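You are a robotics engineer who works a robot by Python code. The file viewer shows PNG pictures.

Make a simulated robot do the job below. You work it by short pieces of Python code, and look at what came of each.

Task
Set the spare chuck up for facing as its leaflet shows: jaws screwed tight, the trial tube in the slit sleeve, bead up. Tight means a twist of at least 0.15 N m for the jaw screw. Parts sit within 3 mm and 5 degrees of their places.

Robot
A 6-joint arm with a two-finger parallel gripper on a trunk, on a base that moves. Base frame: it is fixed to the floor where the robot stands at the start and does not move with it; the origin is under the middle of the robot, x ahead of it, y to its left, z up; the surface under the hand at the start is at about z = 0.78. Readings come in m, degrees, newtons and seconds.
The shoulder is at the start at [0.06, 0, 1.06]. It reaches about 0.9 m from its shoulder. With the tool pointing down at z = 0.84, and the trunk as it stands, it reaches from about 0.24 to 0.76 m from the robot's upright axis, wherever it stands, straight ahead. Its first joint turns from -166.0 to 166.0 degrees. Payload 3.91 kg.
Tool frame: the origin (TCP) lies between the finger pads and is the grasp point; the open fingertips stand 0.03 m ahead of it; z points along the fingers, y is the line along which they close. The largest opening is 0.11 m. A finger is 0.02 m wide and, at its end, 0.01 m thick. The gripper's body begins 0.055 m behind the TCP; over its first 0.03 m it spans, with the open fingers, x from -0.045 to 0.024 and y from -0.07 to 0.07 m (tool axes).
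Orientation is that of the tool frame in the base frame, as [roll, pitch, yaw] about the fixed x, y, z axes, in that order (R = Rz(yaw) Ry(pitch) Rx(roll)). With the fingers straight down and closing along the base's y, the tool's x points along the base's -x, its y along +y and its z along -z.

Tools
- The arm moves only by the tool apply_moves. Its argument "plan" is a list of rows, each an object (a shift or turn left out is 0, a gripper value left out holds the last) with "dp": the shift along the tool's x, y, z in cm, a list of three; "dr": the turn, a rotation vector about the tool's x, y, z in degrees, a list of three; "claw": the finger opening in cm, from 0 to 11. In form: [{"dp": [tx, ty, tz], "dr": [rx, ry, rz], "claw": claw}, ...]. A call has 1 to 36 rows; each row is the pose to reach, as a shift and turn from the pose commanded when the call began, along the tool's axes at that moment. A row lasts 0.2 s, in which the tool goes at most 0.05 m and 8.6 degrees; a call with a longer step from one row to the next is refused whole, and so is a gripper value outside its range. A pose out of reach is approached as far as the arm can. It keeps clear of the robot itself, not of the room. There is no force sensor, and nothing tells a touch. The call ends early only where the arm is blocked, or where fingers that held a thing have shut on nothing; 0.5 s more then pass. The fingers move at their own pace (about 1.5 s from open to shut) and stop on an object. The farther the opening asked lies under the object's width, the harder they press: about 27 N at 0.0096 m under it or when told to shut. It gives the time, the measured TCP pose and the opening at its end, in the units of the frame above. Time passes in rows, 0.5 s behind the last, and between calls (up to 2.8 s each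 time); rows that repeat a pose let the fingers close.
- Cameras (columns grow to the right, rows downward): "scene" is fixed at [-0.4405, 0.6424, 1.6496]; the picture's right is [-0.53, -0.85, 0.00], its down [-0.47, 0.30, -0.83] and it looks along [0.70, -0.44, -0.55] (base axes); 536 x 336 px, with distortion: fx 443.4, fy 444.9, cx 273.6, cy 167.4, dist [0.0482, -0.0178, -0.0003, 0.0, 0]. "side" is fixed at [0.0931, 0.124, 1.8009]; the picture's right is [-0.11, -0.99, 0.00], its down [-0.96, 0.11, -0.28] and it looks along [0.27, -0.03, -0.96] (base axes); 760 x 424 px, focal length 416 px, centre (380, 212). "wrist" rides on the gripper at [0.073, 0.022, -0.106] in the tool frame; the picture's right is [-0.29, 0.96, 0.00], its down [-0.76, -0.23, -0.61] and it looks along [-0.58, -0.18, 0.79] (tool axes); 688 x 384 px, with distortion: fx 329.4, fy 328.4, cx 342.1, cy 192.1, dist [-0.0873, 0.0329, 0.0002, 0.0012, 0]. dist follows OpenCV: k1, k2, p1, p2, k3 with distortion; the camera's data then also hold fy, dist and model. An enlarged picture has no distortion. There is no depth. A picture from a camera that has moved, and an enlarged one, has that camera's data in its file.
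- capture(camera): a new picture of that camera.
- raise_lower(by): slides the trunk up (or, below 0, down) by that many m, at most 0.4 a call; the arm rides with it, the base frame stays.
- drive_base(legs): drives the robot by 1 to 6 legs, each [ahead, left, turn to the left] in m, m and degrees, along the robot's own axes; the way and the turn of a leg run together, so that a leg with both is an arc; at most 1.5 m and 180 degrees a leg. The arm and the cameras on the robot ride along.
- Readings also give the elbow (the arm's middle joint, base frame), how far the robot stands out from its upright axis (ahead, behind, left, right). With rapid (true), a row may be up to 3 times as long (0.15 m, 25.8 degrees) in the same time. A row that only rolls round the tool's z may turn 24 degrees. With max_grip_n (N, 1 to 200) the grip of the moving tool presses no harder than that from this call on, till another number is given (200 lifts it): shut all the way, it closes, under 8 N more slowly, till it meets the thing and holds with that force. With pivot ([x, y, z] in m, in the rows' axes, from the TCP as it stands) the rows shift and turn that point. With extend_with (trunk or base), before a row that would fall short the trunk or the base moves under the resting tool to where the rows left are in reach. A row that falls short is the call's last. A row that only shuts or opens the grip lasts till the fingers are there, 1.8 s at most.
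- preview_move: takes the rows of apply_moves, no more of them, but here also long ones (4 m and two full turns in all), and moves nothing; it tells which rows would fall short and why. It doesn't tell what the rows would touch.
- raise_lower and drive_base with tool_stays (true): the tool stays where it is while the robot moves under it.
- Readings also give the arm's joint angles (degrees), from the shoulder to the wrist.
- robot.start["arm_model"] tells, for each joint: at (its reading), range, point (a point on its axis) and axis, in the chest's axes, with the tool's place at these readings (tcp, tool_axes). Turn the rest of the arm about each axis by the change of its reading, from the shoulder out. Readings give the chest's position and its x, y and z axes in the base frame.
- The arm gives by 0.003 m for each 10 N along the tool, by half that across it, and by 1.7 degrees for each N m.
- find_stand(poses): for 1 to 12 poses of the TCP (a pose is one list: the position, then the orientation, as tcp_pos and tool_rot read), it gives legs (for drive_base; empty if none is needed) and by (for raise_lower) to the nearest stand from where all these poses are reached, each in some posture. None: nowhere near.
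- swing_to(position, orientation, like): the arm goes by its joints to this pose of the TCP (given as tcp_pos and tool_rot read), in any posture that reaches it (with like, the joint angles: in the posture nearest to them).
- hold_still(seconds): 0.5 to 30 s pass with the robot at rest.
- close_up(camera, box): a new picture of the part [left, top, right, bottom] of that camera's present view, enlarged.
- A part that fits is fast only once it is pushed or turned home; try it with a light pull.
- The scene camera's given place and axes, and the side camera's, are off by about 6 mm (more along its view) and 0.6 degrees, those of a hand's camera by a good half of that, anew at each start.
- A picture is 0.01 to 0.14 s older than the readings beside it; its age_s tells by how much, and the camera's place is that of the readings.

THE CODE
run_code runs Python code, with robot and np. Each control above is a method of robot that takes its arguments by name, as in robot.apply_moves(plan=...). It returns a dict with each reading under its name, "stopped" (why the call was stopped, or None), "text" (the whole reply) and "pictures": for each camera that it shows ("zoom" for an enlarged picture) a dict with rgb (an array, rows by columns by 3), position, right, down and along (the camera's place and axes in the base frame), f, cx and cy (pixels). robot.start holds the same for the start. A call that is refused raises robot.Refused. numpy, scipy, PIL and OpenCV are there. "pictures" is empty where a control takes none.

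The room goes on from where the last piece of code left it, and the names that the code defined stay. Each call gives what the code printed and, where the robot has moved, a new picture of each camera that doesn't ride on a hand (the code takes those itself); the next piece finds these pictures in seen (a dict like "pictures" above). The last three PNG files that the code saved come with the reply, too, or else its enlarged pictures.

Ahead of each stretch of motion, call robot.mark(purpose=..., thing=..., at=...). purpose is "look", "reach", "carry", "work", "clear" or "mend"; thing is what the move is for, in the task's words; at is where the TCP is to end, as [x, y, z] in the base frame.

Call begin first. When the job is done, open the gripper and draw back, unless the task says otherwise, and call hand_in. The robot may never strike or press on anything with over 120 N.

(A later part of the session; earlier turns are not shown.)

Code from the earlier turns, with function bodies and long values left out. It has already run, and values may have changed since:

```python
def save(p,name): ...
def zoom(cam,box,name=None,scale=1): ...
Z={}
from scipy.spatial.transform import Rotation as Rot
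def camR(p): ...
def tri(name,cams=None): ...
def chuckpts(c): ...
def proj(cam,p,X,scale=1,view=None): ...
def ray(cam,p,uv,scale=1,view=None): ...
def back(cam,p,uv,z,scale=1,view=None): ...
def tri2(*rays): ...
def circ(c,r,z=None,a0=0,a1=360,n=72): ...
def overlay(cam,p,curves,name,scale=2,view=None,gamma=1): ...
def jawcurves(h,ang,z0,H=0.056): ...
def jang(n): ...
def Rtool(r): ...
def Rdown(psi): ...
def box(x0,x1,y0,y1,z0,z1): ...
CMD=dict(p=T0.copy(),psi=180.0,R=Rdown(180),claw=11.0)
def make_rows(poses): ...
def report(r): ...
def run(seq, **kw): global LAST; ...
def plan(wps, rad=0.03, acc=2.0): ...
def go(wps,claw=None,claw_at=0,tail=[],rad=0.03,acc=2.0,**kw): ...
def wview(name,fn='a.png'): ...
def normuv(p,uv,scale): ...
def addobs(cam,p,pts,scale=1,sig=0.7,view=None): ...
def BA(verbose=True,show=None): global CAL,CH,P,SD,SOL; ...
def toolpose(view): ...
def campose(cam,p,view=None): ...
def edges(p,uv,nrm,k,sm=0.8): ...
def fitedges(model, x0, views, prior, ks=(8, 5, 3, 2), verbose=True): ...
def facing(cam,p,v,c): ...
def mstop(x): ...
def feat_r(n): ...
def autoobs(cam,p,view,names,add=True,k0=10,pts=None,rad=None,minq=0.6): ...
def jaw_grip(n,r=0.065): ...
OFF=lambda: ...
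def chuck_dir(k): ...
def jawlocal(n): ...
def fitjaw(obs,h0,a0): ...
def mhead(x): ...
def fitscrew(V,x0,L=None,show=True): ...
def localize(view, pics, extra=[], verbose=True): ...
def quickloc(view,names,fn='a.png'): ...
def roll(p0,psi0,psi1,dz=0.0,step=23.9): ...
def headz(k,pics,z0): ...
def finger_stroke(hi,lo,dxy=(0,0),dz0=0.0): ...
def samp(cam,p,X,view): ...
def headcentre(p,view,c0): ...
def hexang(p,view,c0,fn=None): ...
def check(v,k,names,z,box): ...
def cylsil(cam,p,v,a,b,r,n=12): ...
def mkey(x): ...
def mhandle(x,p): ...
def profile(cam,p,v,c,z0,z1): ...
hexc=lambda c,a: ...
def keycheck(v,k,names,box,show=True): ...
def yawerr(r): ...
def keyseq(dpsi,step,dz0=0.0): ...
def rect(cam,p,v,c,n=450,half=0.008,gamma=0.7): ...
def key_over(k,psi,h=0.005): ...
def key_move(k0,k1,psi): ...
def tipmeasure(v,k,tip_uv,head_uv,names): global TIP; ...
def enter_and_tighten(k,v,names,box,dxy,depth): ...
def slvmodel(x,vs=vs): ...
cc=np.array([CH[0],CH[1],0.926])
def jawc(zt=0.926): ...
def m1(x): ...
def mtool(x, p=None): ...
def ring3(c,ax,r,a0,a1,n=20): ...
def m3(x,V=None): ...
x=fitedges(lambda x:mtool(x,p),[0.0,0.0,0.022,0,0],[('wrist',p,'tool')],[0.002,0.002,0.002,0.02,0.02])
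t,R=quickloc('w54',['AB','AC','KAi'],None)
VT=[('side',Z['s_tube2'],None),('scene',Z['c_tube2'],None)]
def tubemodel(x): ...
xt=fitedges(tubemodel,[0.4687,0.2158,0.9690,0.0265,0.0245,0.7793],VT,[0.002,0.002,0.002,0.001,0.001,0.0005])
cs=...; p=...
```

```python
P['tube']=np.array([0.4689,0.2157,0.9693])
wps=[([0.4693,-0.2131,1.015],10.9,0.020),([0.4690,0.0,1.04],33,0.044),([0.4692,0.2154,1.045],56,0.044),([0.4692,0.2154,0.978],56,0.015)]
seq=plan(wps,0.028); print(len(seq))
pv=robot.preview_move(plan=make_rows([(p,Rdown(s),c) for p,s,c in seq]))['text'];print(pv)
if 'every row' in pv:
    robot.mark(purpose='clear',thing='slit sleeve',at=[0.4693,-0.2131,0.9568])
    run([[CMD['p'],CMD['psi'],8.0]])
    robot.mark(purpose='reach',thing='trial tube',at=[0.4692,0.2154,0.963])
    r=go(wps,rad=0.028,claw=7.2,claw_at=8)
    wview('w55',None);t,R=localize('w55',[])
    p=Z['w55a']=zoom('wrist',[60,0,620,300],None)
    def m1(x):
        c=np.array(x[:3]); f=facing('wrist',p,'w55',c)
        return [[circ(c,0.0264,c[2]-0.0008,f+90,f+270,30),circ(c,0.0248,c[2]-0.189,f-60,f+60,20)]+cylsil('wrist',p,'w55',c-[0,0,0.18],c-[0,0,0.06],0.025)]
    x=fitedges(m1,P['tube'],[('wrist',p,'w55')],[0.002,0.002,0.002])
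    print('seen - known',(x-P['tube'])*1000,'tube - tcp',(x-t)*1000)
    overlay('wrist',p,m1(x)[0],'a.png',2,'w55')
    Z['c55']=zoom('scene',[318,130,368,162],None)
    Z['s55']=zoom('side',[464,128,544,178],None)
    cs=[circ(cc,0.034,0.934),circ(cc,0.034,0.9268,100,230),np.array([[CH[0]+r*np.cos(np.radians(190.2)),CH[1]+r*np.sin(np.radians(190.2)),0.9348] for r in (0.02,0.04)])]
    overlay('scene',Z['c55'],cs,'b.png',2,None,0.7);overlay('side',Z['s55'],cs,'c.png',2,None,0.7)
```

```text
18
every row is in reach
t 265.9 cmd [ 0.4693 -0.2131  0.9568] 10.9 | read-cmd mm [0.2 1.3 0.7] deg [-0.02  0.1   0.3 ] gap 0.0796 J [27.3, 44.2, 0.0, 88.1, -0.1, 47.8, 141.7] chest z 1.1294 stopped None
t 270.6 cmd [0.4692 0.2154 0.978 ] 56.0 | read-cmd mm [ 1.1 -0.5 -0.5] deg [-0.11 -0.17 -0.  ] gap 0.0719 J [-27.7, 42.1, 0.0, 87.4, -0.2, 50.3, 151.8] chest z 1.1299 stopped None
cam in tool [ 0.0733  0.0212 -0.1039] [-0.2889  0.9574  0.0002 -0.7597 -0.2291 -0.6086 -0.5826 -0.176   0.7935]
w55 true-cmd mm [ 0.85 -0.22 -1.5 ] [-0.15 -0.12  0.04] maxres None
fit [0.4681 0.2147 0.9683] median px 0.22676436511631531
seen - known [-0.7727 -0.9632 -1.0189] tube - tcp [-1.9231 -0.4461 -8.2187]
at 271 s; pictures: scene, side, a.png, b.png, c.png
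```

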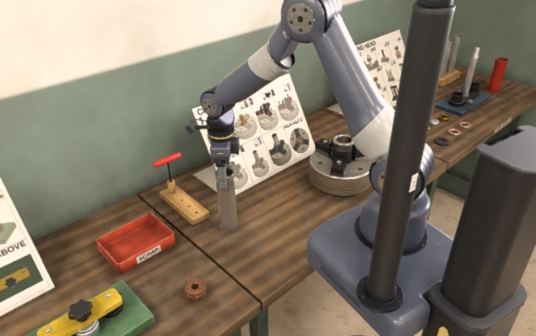

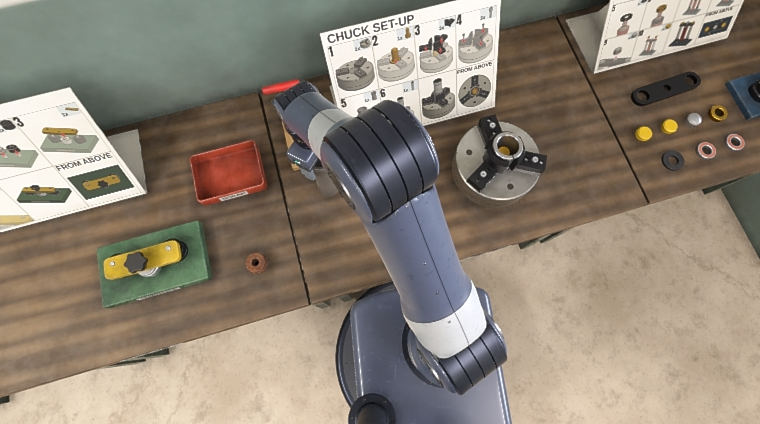

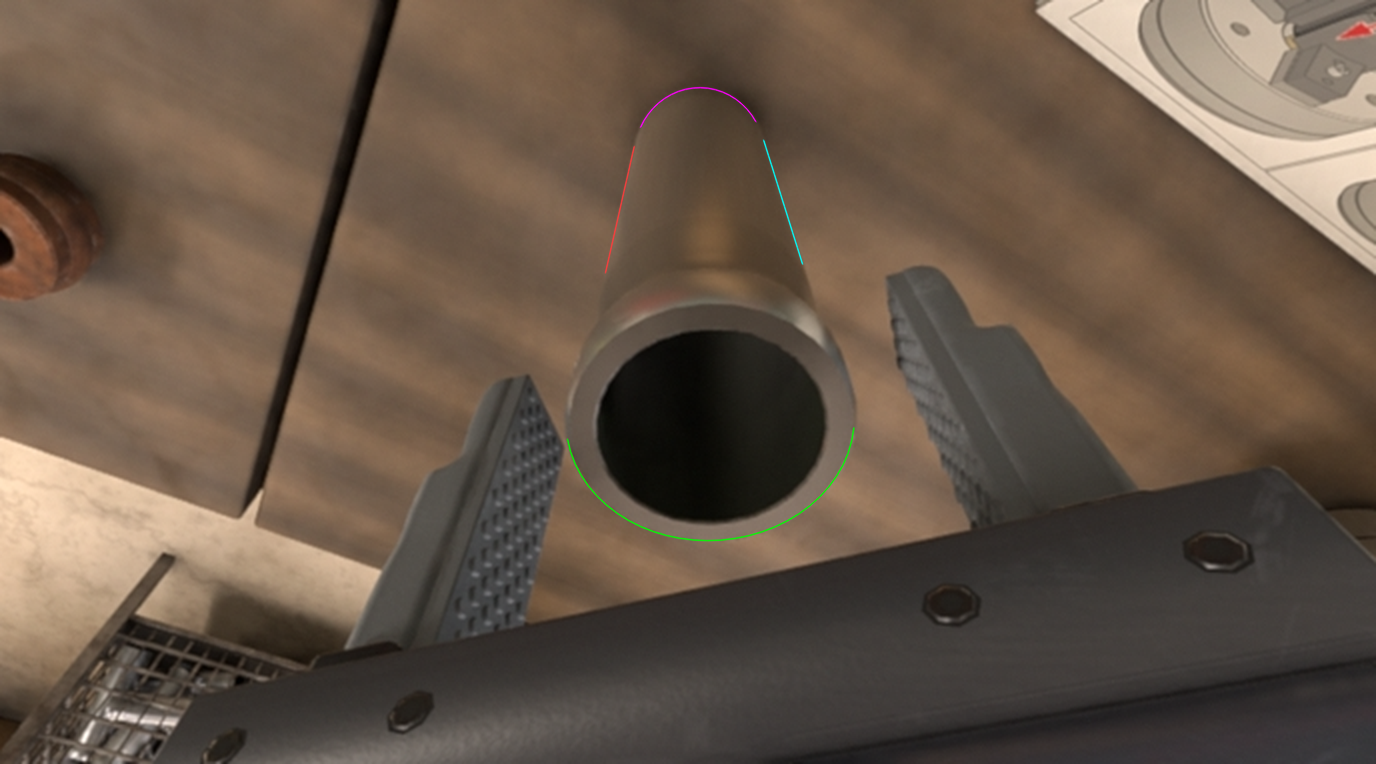

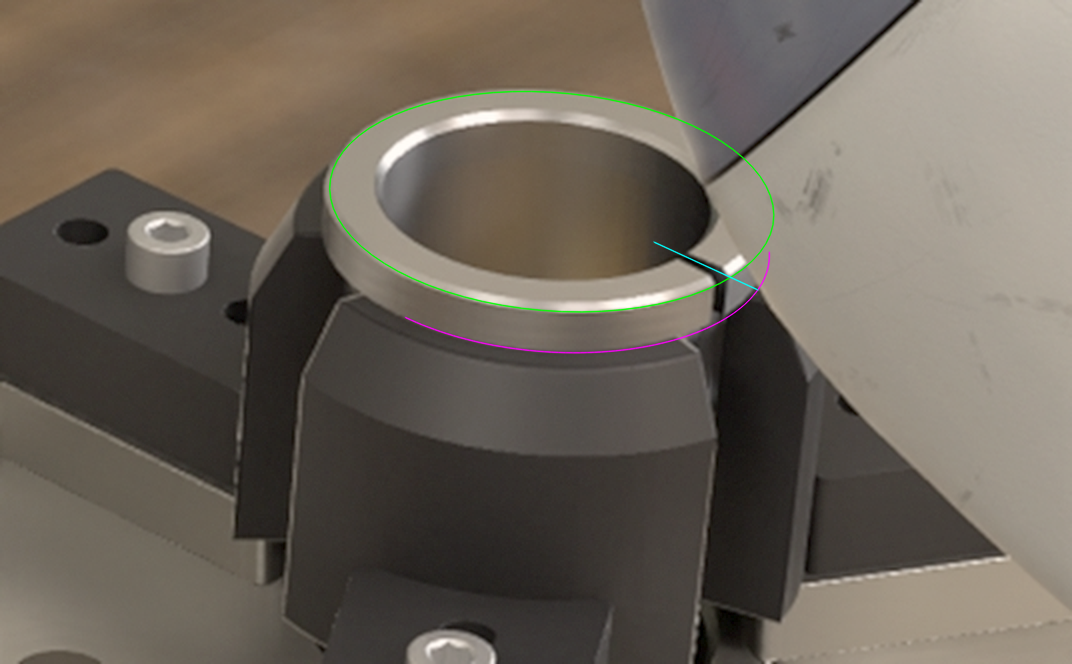

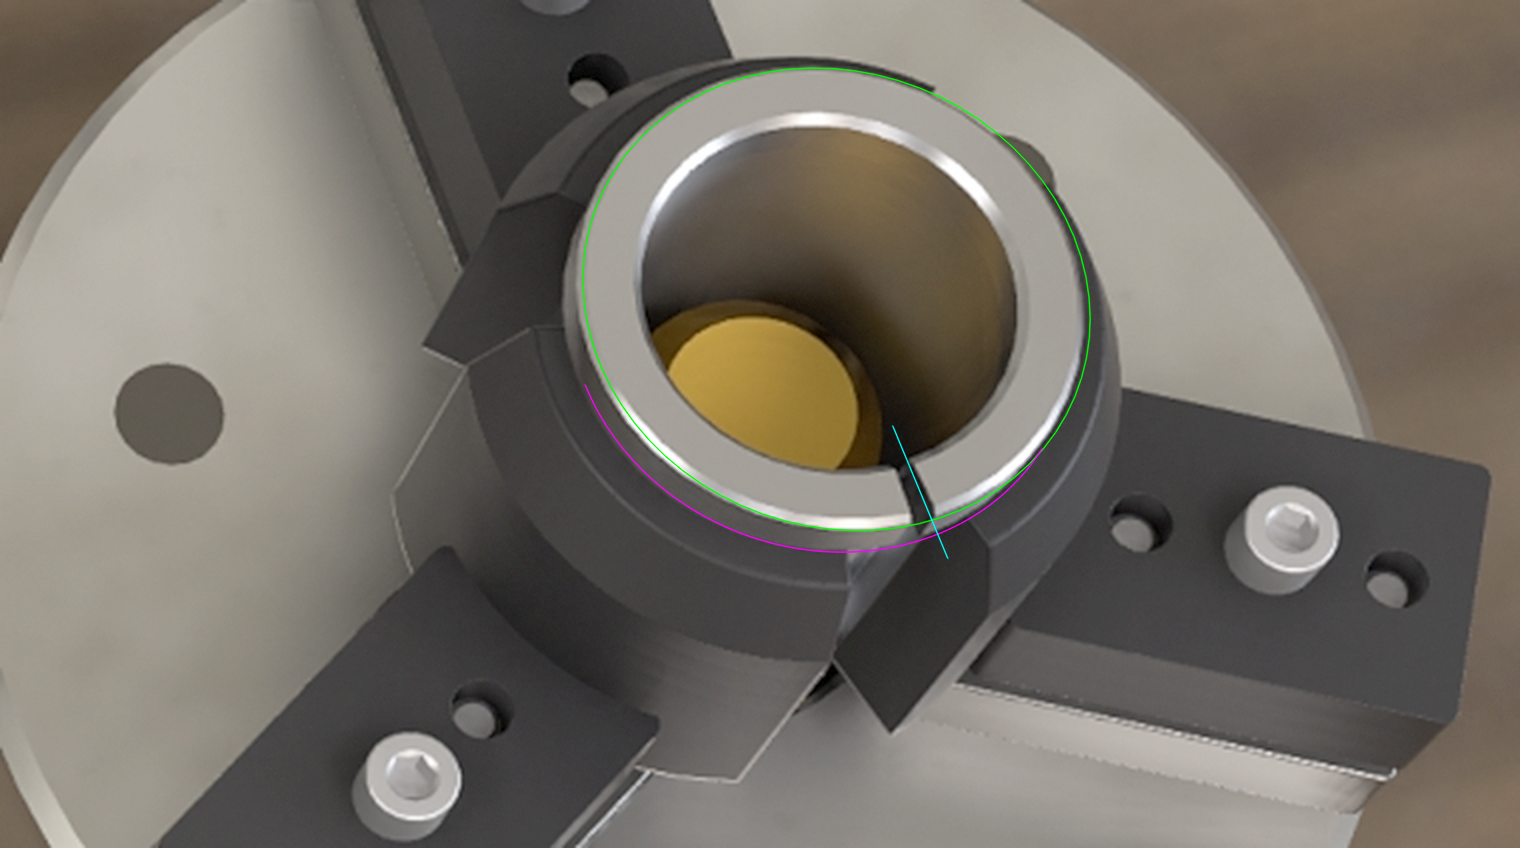

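```python
VS=[('side',Z['s55'],None),('scene',Z['c55'],None)]
def mouth(x):
    c=np.array(x[:3]);out=[]
    for cam,p,v in VS:
        f=facing(cam,p,v,c)
        if cam=='side': out.append([circ(c,x[3],c[2],f-50,f+30,20),circ(c,x[4],c[2]-0.001,f+120,f+240,20),circ(c,0.0334,c[2]-0.0004,f+100,f+260,24)])
        else: out.append([circ(c,x[3],c[2],f-60,f+35,20),circ(c,x[4],c[2]-0.001,f+140,f+240,20),circ(c,0.0334,c[2]-0.0004,f+150,f+260,24)])
    return out
xm=fitedges(mouth,[0.4692,-0.2119,0.9348,0.026,0.0255],VS,[0.002,0.002,0.002,0.001,0.001],ks=(4,3,2))
print('sleeve - chuck',(xm[:2]-CH[:2])*1000)
for uv in [(897,467),(914,461),(912,517),(933,510)]:
    q=back('side',Z['s55'],uv,xm[2],2)-xm[:3]; print(np.degrees(np.arctan2(q[1],q[0]))%360,np.linalg.norm(q[:2]))
r=go([([0.4680,0.2152,0.9625],56,0.008)],claw=6.4,acc=1.5)
r=run([[CMD['p'],CMD['psi'],0.0]])
wview('w56',None);t,R=localize('w56',[])
p=Z['w56a']=zoom('wrist',[60,0,620,300],None)
def ttool(x,p=None):
    c=np.array(x[:3]); Rt=Rot.from_rotvec([x[3],x[4],0]).as_matrix()
    ring=lambda r,z,a0,a1: circ([0,0,0],r,z,a0,a1,20)@Rt.T+c
    f=17
    return [[ring(0.0264,0.0008,f+85,f+120),ring(0.0264,0.0008,f+225,f+275),ring(0.0210,0.0,f-80,f+80),ring(0.0248,0.189,f-60,f+60)]+cylsil('wrist',p,'tool',c+Rt@[0,0,0.18],c+Rt@[0,0,0.06],0.025)]
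x=fitedges(lambda x:ttool(x,p),[0,0,-0.0068,0,0],[('wrist',p,'tool')],[0.002,0.002,0.002,0.02,0.02]);print(x[:3]*1000,np.degrees(x[3:]))
overlay('wrist',p,ttool(x,p)[0],'a.png',2,'tool'); xt56=x
Z['c56']=zoom('scene',[166,160,286,235],None);overlay('scene',Z['c56'],tubemodel(xt)[1],'b.png',2)
```

```text
fit [ 0.4693 -0.2121  0.9352  0.0266  0.0249] median px 0.23604584022677383
sleeve - chuck [0.2412 0.7335]
187.83667317736064 0.026340888230578268
193.2822003132527 0.026187224717805265
187.0990784750855 0.03367571451502562
192.30587423855727 0.033498225347208824
t 271.8 cmd [0.468  0.2152 0.9625] 56.0 | read-cmd mm [ 0.6  1.5 -0.5] deg [-0.19 -0.11  0.  ] gap 0.0636 J [-27.9, 43.6, 0.0, 87.9, -0.2, 48.3, 152.1] chest z 1.1299 stopped None
t 272.9 cmd [0.468  0.2152 0.9625] 56.0 | read-cmd mm [ 0.9  1.7 -0.1] deg [-0.22  0.03  0.1 ] gap 0.0535 J [-28.0, 43.6, 0.0, 87.8, -0.4, 48.5, 152.2] chest z 1.1299 stopped None
cam in tool [ 0.073   0.022  -0.1056] [-0.2936  0.9559 -0.0013 -0.7601 -0.2342 -0.6061 -0.5797 -0.1769  0.7954]
w56 true-cmd mm [ 0.89  1.73 -0.32] [-0.23 -0.03 -0.  ] maxres None
fit [-0.0007 -0.     -0.0061  0.0028  0.0011] median px 0.22941687465701216
[-0.6698 -0.0085 -6.1014] [0.1582 0.0618]
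at 273 s; pictures: scene, side, a.png, b.png
```

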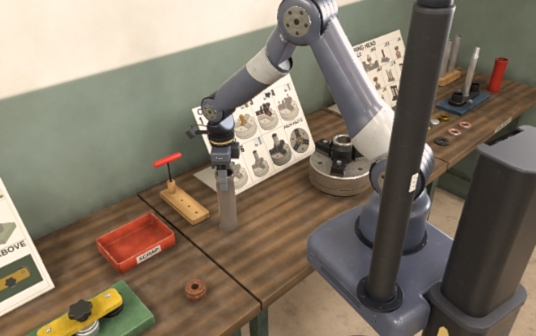

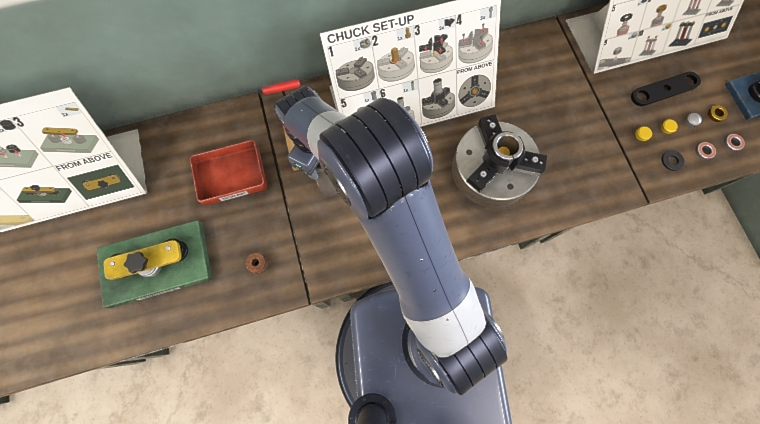

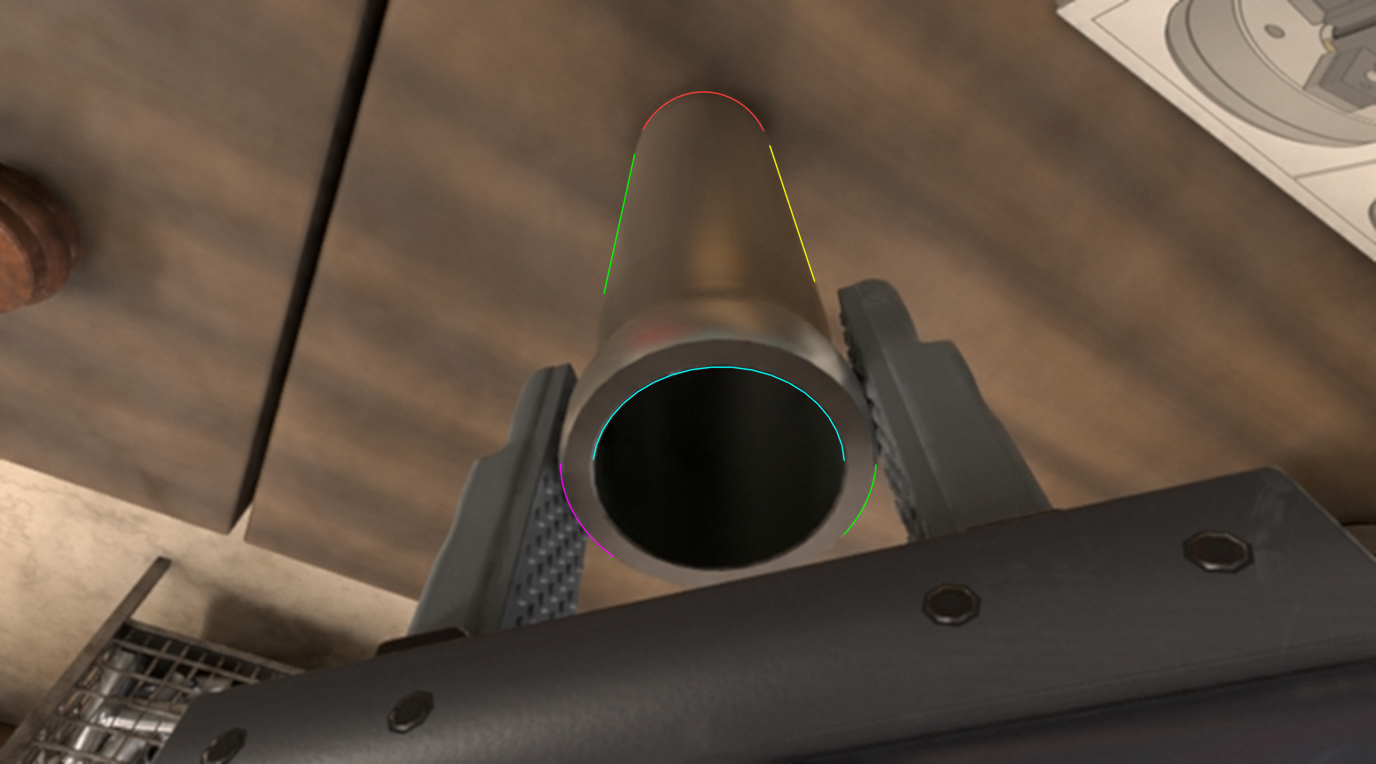

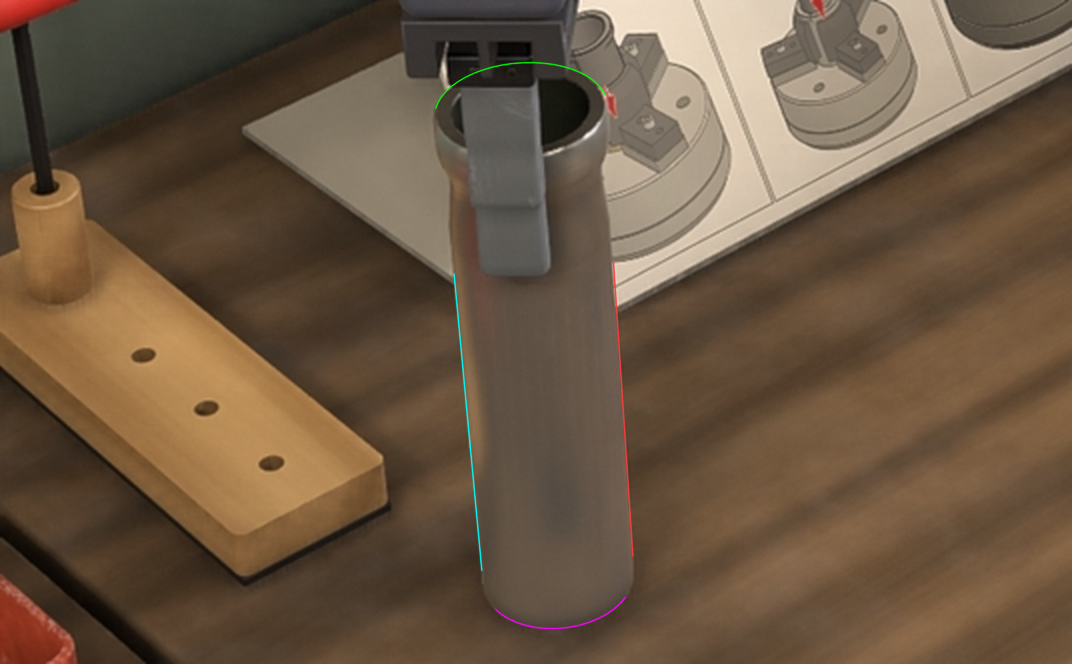

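```python
robot.mark(purpose='carry',thing='trial tube',at=[0.4697,-0.2119,1.008])
wps=[([0.468,0.2152,1.035],56,0.017),([0.469,0.02,1.14],56,0.032),([0.4697,-0.2119,1.154],56,0.030),([0.4697,-0.2119,1.128],56,0.009)]
seq=plan(wps,0.035,2.5); print(len(seq))
pv=robot.preview_move(plan=make_rows([(p,Rdown(s),c) for p,s,c in seq]))['text'];print(pv)
def mt(x,V):
    b=np.array(x[:3]); ax=np.array([x[3],x[4],1]);ax/=np.linalg.norm(ax); out=[]
    for cam,p,v in V:
        f=facing(cam,p,v,b)
        cs=[ring3(b+ax*0.001,ax,0.0248,f-60,f+60)]
        if cam=='wrist':
            cs+=[ring3(b+ax*0.1892,ax,0.0264,f-120,f-85),ring3(b+ax*0.1892,ax,0.0264,f+85,f+135),ring3(b+ax*0.19,ax,0.021,f-80,f+80)]+cylsil(cam,p,v,b+ax*0.01,b+ax*0.13,0.025)
        elif cam=='scene':
            cs+=cylsil(cam,p,v,b+ax*0.006,b+ax*0.12,0.025,20)
        else:
            cs+=cylsil(cam,p,v,b+ax*0.006,b+ax*0.06,0.025)
        out.append(cs)
    return out
def looktube(v,x0):
    t,R=quickloc(v,['AB','BC','AC','KCo','KCi'],None)
    Z['c'+v]=zoom('scene',[295,100,390,175]);Z['s'+v]=zoom('side',[450,102,570,192])
    V=[('wrist',Z[v+'a'],v),('scene',Z['c'+v],None),('side',Z['s'+v],None)]
    x=fitedges(lambda x:mt(x,V),x0,V,[0.003,0.003,0.003,0.03,0.03])
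    print('bottom - mouth',(x[:2]-xm[:2])*1000,'z',x[2],'tilt',np.degrees(x[3:]),'top - mouth',(x[:2]+0.19*x[3:]-xm[:2])*1000,'tcp-mouth',(t[:2]-xm[:2])*1000,t[2])
    for (cam,pp,vv),cs,fn in zip(V,mt(x,V),('a.png','b.png','c.png')): overlay(cam,pp,cs+[circ(xm,0.0334,xm[2]-0.0004)],fn,2,vv,0.8)
    return x
if 'every row' in pv:
    r=go(wps,rad=0.035,acc=2.5)
    x57=looktube('w57',[0.4693,-0.2121,0.943,0,0])
```

```text
24
every row is in reach
t 278.9 cmd [ 0.4697 -0.2119  1.128 ] 56.0 | read-cmd mm [-0.9  0.2  1. ] deg [-0.17  0.11 -0.  ] gap 0.0535 J [27.4, 28.5, 0.0, 78.9, -0.2, 72.5, 96.7] chest z 1.1287 stopped None
cam in tool [ 0.0718  0.0232 -0.1055] [-0.2892  0.9573  0.     -0.7604 -0.2297 -0.6074 -0.5815 -0.1757  0.7944]
BC [-0.76  0.38  0.97] 0.54 | AC [1.1  0.39 0.98] 1.0 | 
KCo [0.63 2.8  0.99] 0.6 | KCi [ 6.22 -6.12  0.96] 0.38 | 
w57 true-cmd mm [-0.94 -0.14  0.62] [-0.11  0.14  0.02] maxres 0.6
fit [ 0.4686 -0.2116  0.9438 -0.0028 -0.008 ] median px 0.24752440629153283
bottom - mouth [-0.6986  0.5142] z 0.9438433050320965 tilt [-0.1609 -0.4605] top - mouth [-1.2323 -1.0128] tcp-mouth [-0.5103  0.0595] 1.1286224393099014
at 279 s; pictures: scene, side, a.png, b.png, c.png
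```

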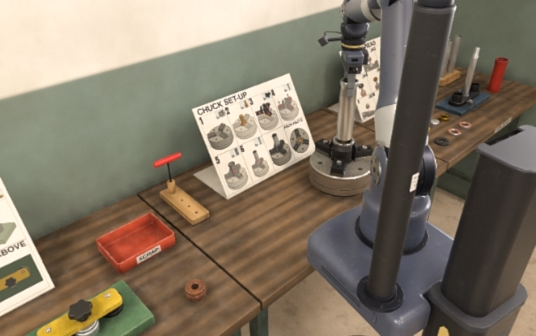

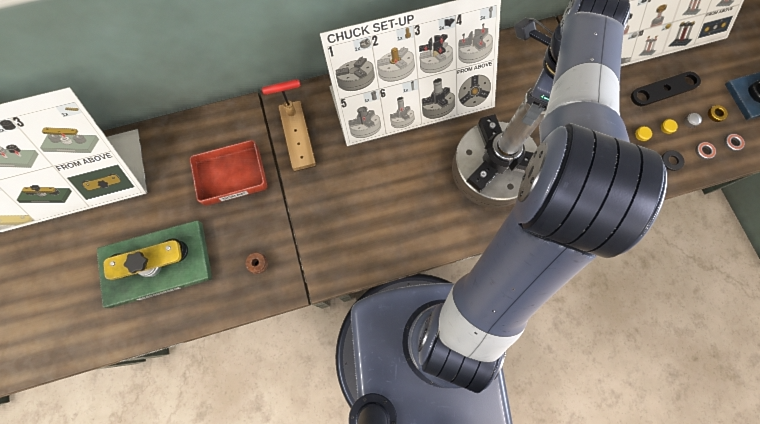

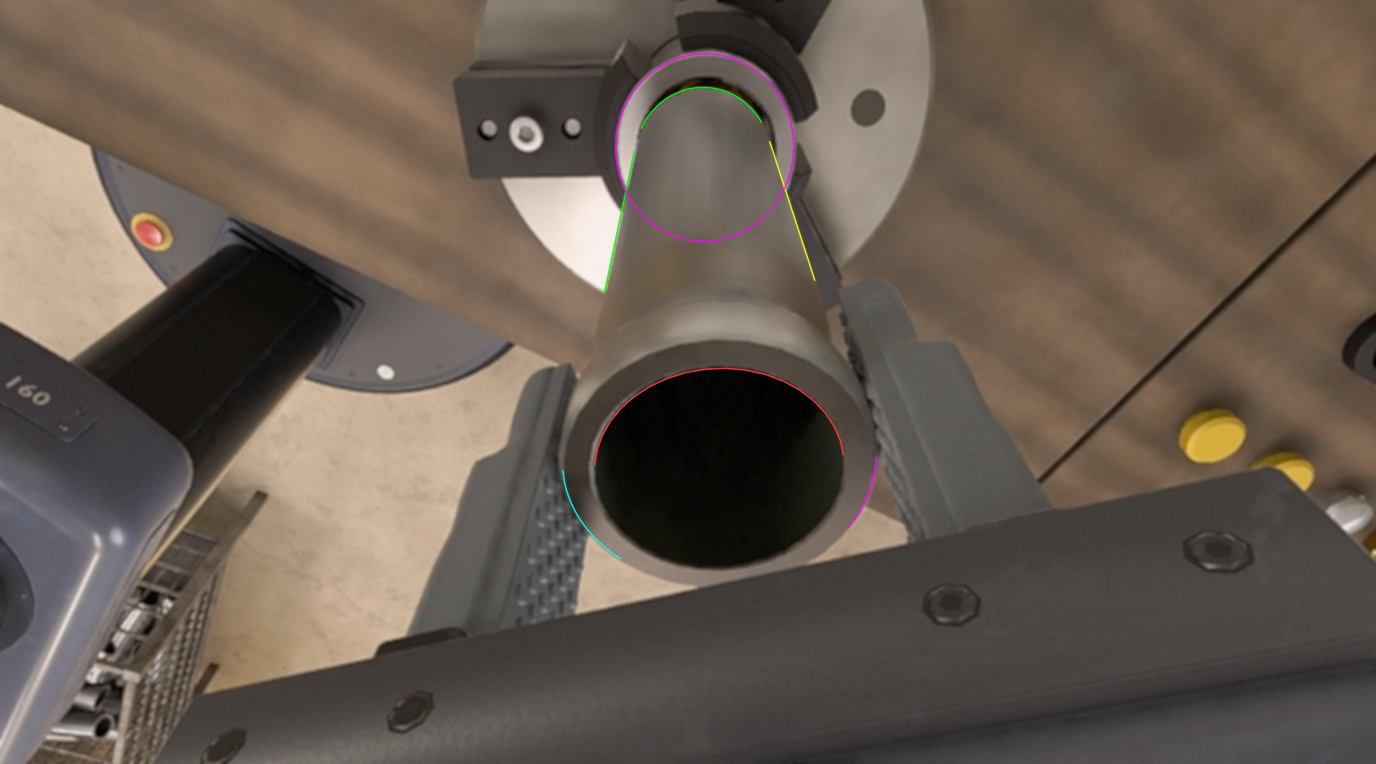

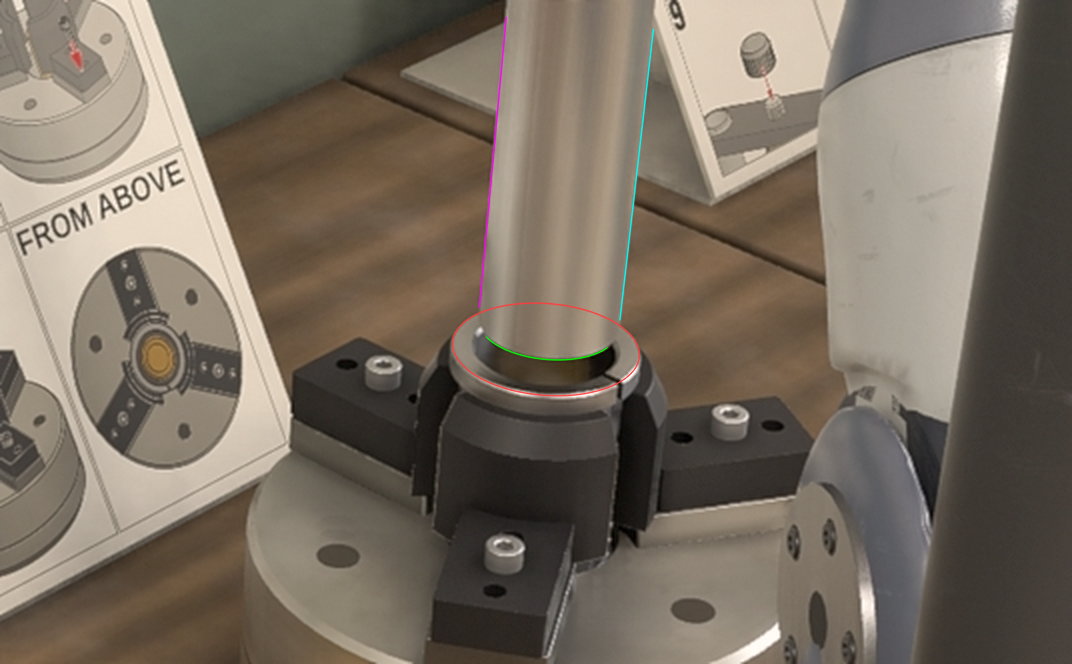

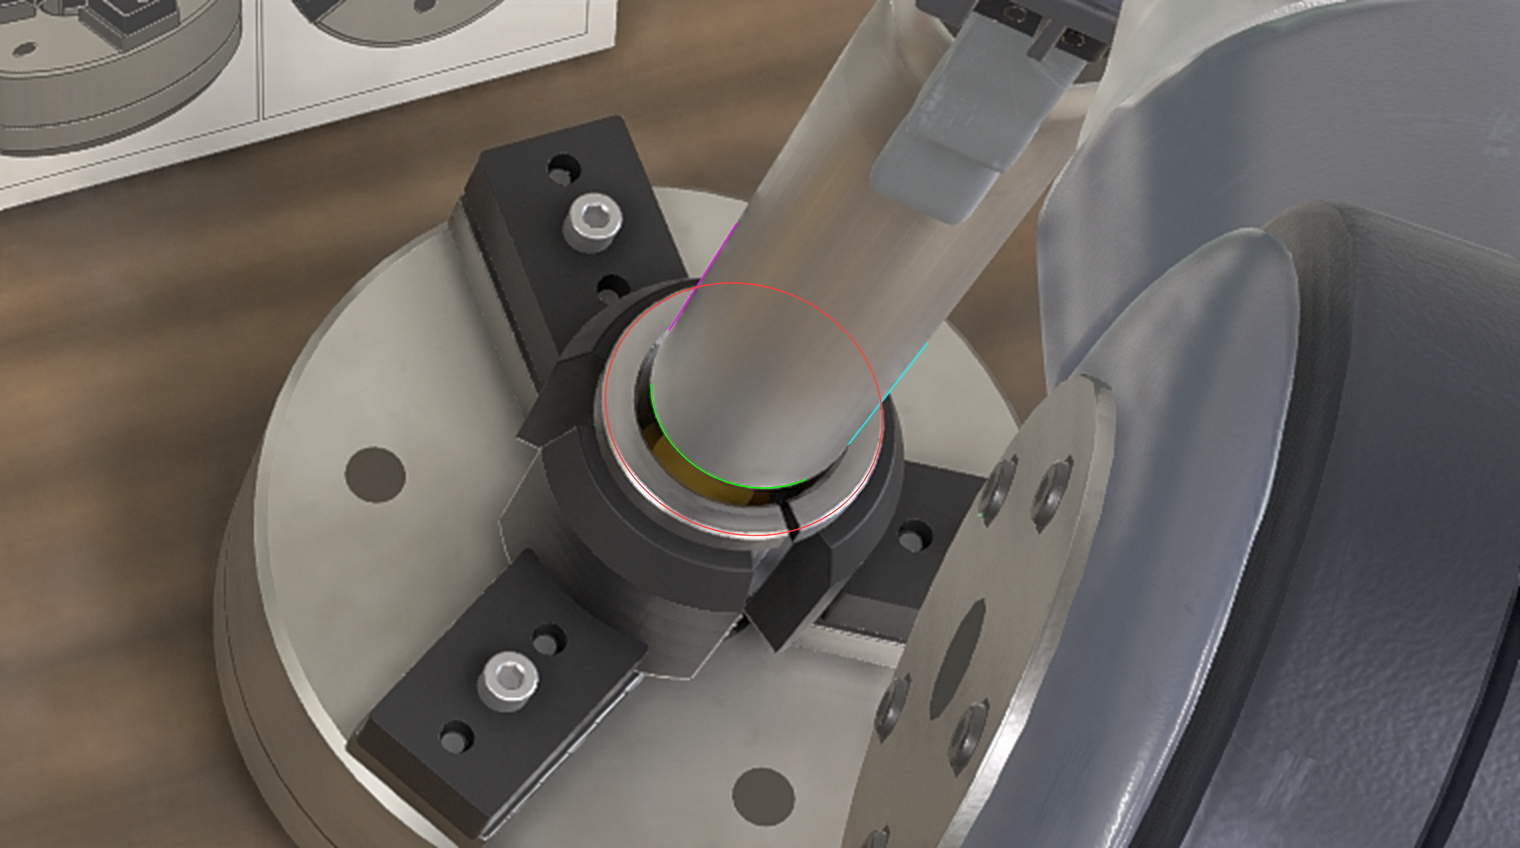

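```python
r=go([([0.4701,-0.2123,1.1225],56,0.004),([0.4701,-0.2123,1.115],56,0.003),([0.4701,-0.2122,1.104],56,0.006)],rad=0.002,acc=1.5)
t,R=quickloc('w58',['AC','KCo','KCi'],None)
p=Z['w58a']
overlay('wrist',p,ttool(xt56,p)[0],'a.png',2,'tool')
Z['c58']=zoom('scene',[285,70,405,185],'b.png',2)
Z['s58']=zoom('side',[450,102,570,192],None);overlay('side',Z['s58'],[circ(xm,0.0334,xm[2]-0.0004)],'c.png',2)
print((t[:2]-xm[:2])*1000,t[2])
```

```text
t 280.7 cmd [ 0.4701 -0.2122  1.104 ] 56.0 | read-cmd mm [ 0.   0.4 -1. ] deg [-0.17  0.11 -0.  ] gap 0.0535 J [27.2, 30.3, 0.0, 80.9, -0.2, 68.7, 96.8] chest z 1.1287 stopped None
cam in tool [ 0.0725  0.021  -0.1065] [-0.2889  0.9574 -0.0002 -0.7605 -0.2296 -0.6074 -0.5815 -0.1753  0.7944]
AC [-0.39  1.09  0.98] 1.0 | 
KCo [-0.95  1.34  1.04] 0.79 | KCi [6.28 3.25 1.1 ] 0.71 | 
w58 true-cmd mm [ 0.12  1.02 -1.12] [-0.13  0.04  0.04] maxres 12.6
[0.9513 0.9231] 1.1028784186218963
at 281 s; pictures: scene, side, a.png, b.png, c.png
```

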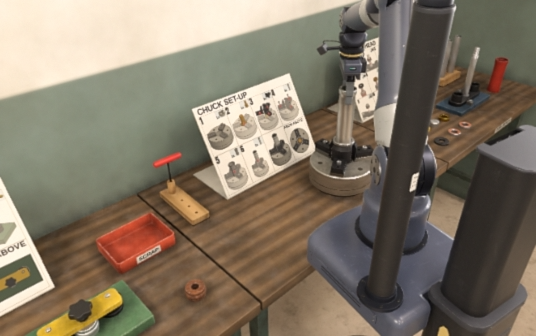

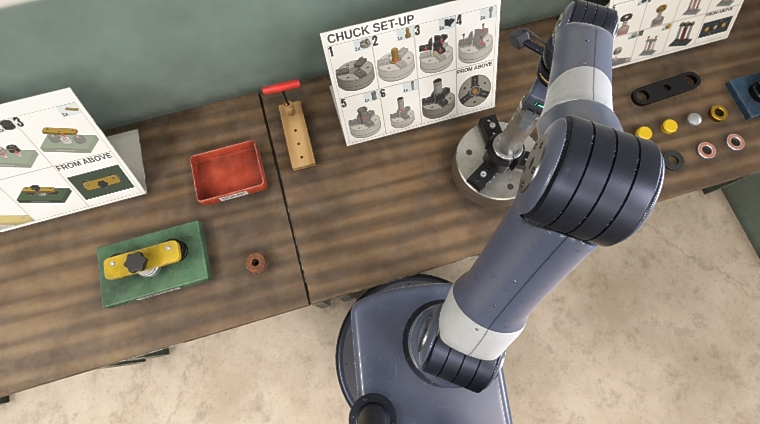

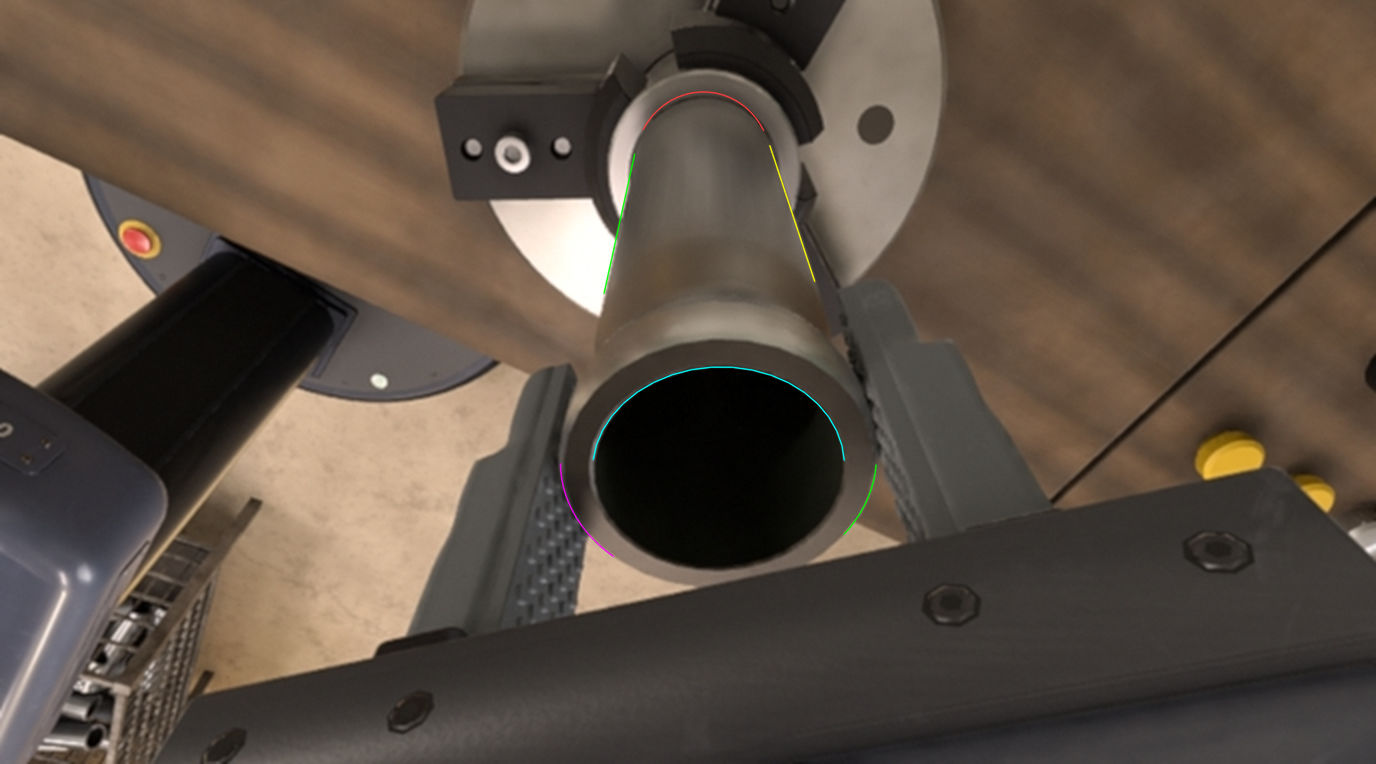

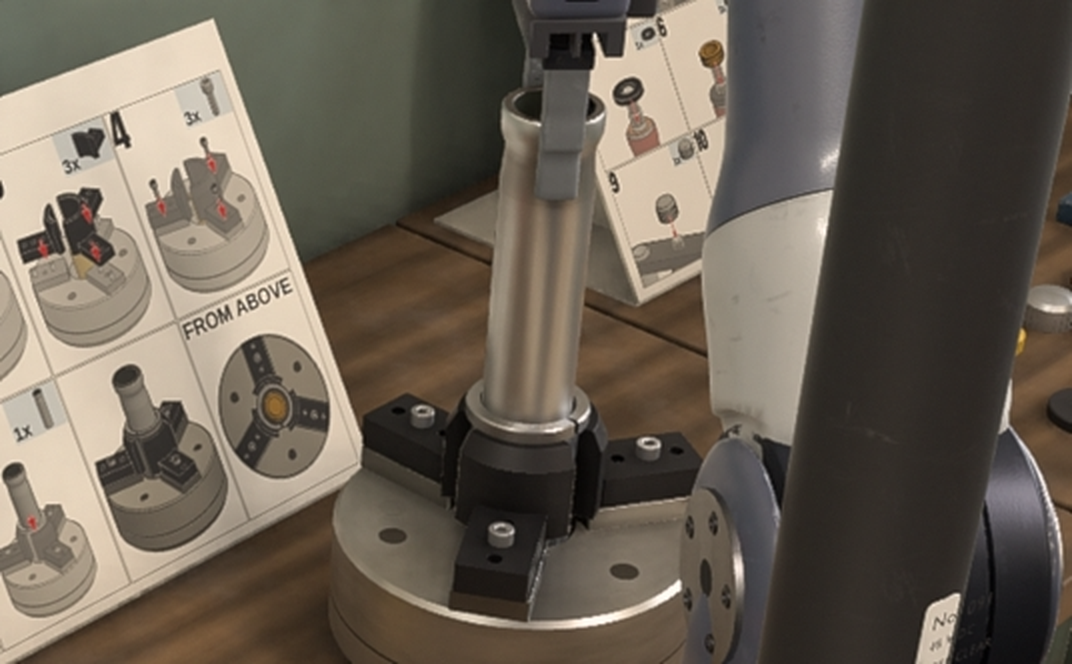

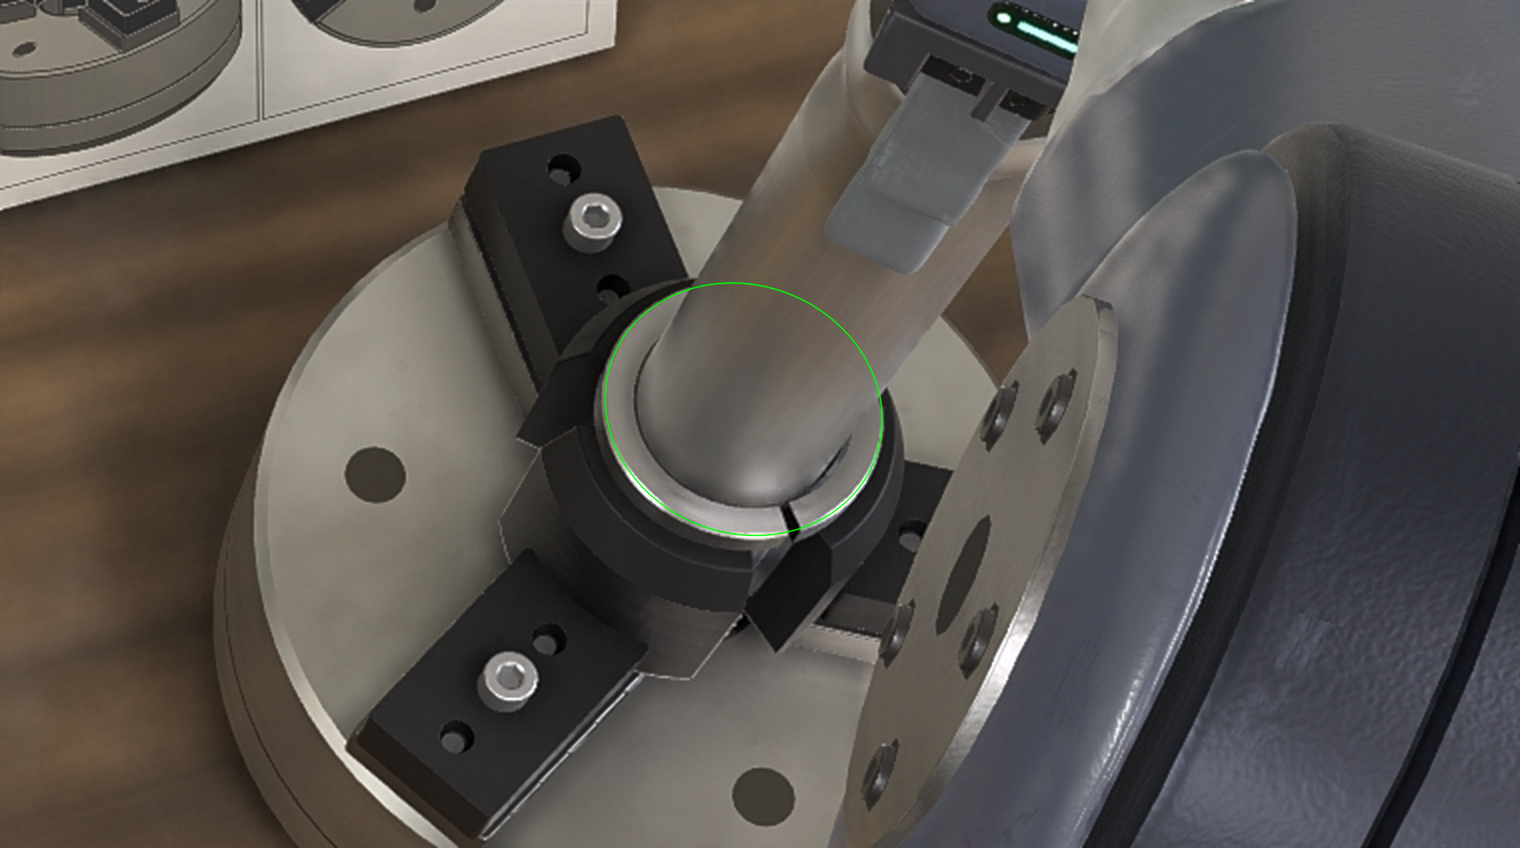

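```python
r=go([([0.4697,-0.2126,1.075],56,0.009),([0.4696,-0.2126,1.02],56,0.011),([0.4696,-0.2126,1.0060],56,0.004)],rad=0.004,acc=1.5)
t,R=quickloc('w59',['AC','AB','KBo','KBi'],None)
p=Z['w59a']
overlay('wrist',p,ttool(xt56,p)[0][:3],'a.png',2,'tool')
Z['c59']=zoom('scene',[295,100,390,175],None)
ctop=t+R@xt56[:3]
overlay('scene',Z['c59'],[circ(ctop,0.0264,ctop[2]-0.0008),circ(xm,0.0334,xm[2]-0.0004)],'b.png',2)
Z['s59']=zoom('side',[450,102,570,192],None);overlay('side',Z['s59'],[circ(ctop,0.0264,ctop[2]-0.0008),circ(xm,0.0334,xm[2]-0.0004)],'c.png',2)
print((t[:2]-CH[:2])*1000,t[2],'top',ctop)
```

```text
t 283.7 cmd [ 0.4696 -0.2126  1.006 ] 56.0 | read-cmd mm [0.3 0.5 1.8] deg [-0.22  0.03  0.  ] gap 0.0535 J [27.3, 38.6, 0.0, 87.0, -0.2, 54.3, 96.8] chest z 1.1287 stopped None
cam in tool [ 0.0714  0.0206 -0.1047] [-0.2912  0.9567 -0.0016 -0.759  -0.2321 -0.6083 -0.5824 -0.1759  0.7937]
AC [0.35 1.94 0.99] 1.0 | 
KBo [0.91 1.78 0.98] 0.96 | KBi [0.54 1.52 0.99] 0.92 | 
w59 true-cmd mm [-0.2   0.91  0.96] [-0.23 -0.   -0.02] maxres 0.6
[0.3667 1.1452] 1.00696180769536 top [ 0.469  -0.2122  1.0131]
at 284 s; pictures: scene, side, a.png, b.png, c.png
```

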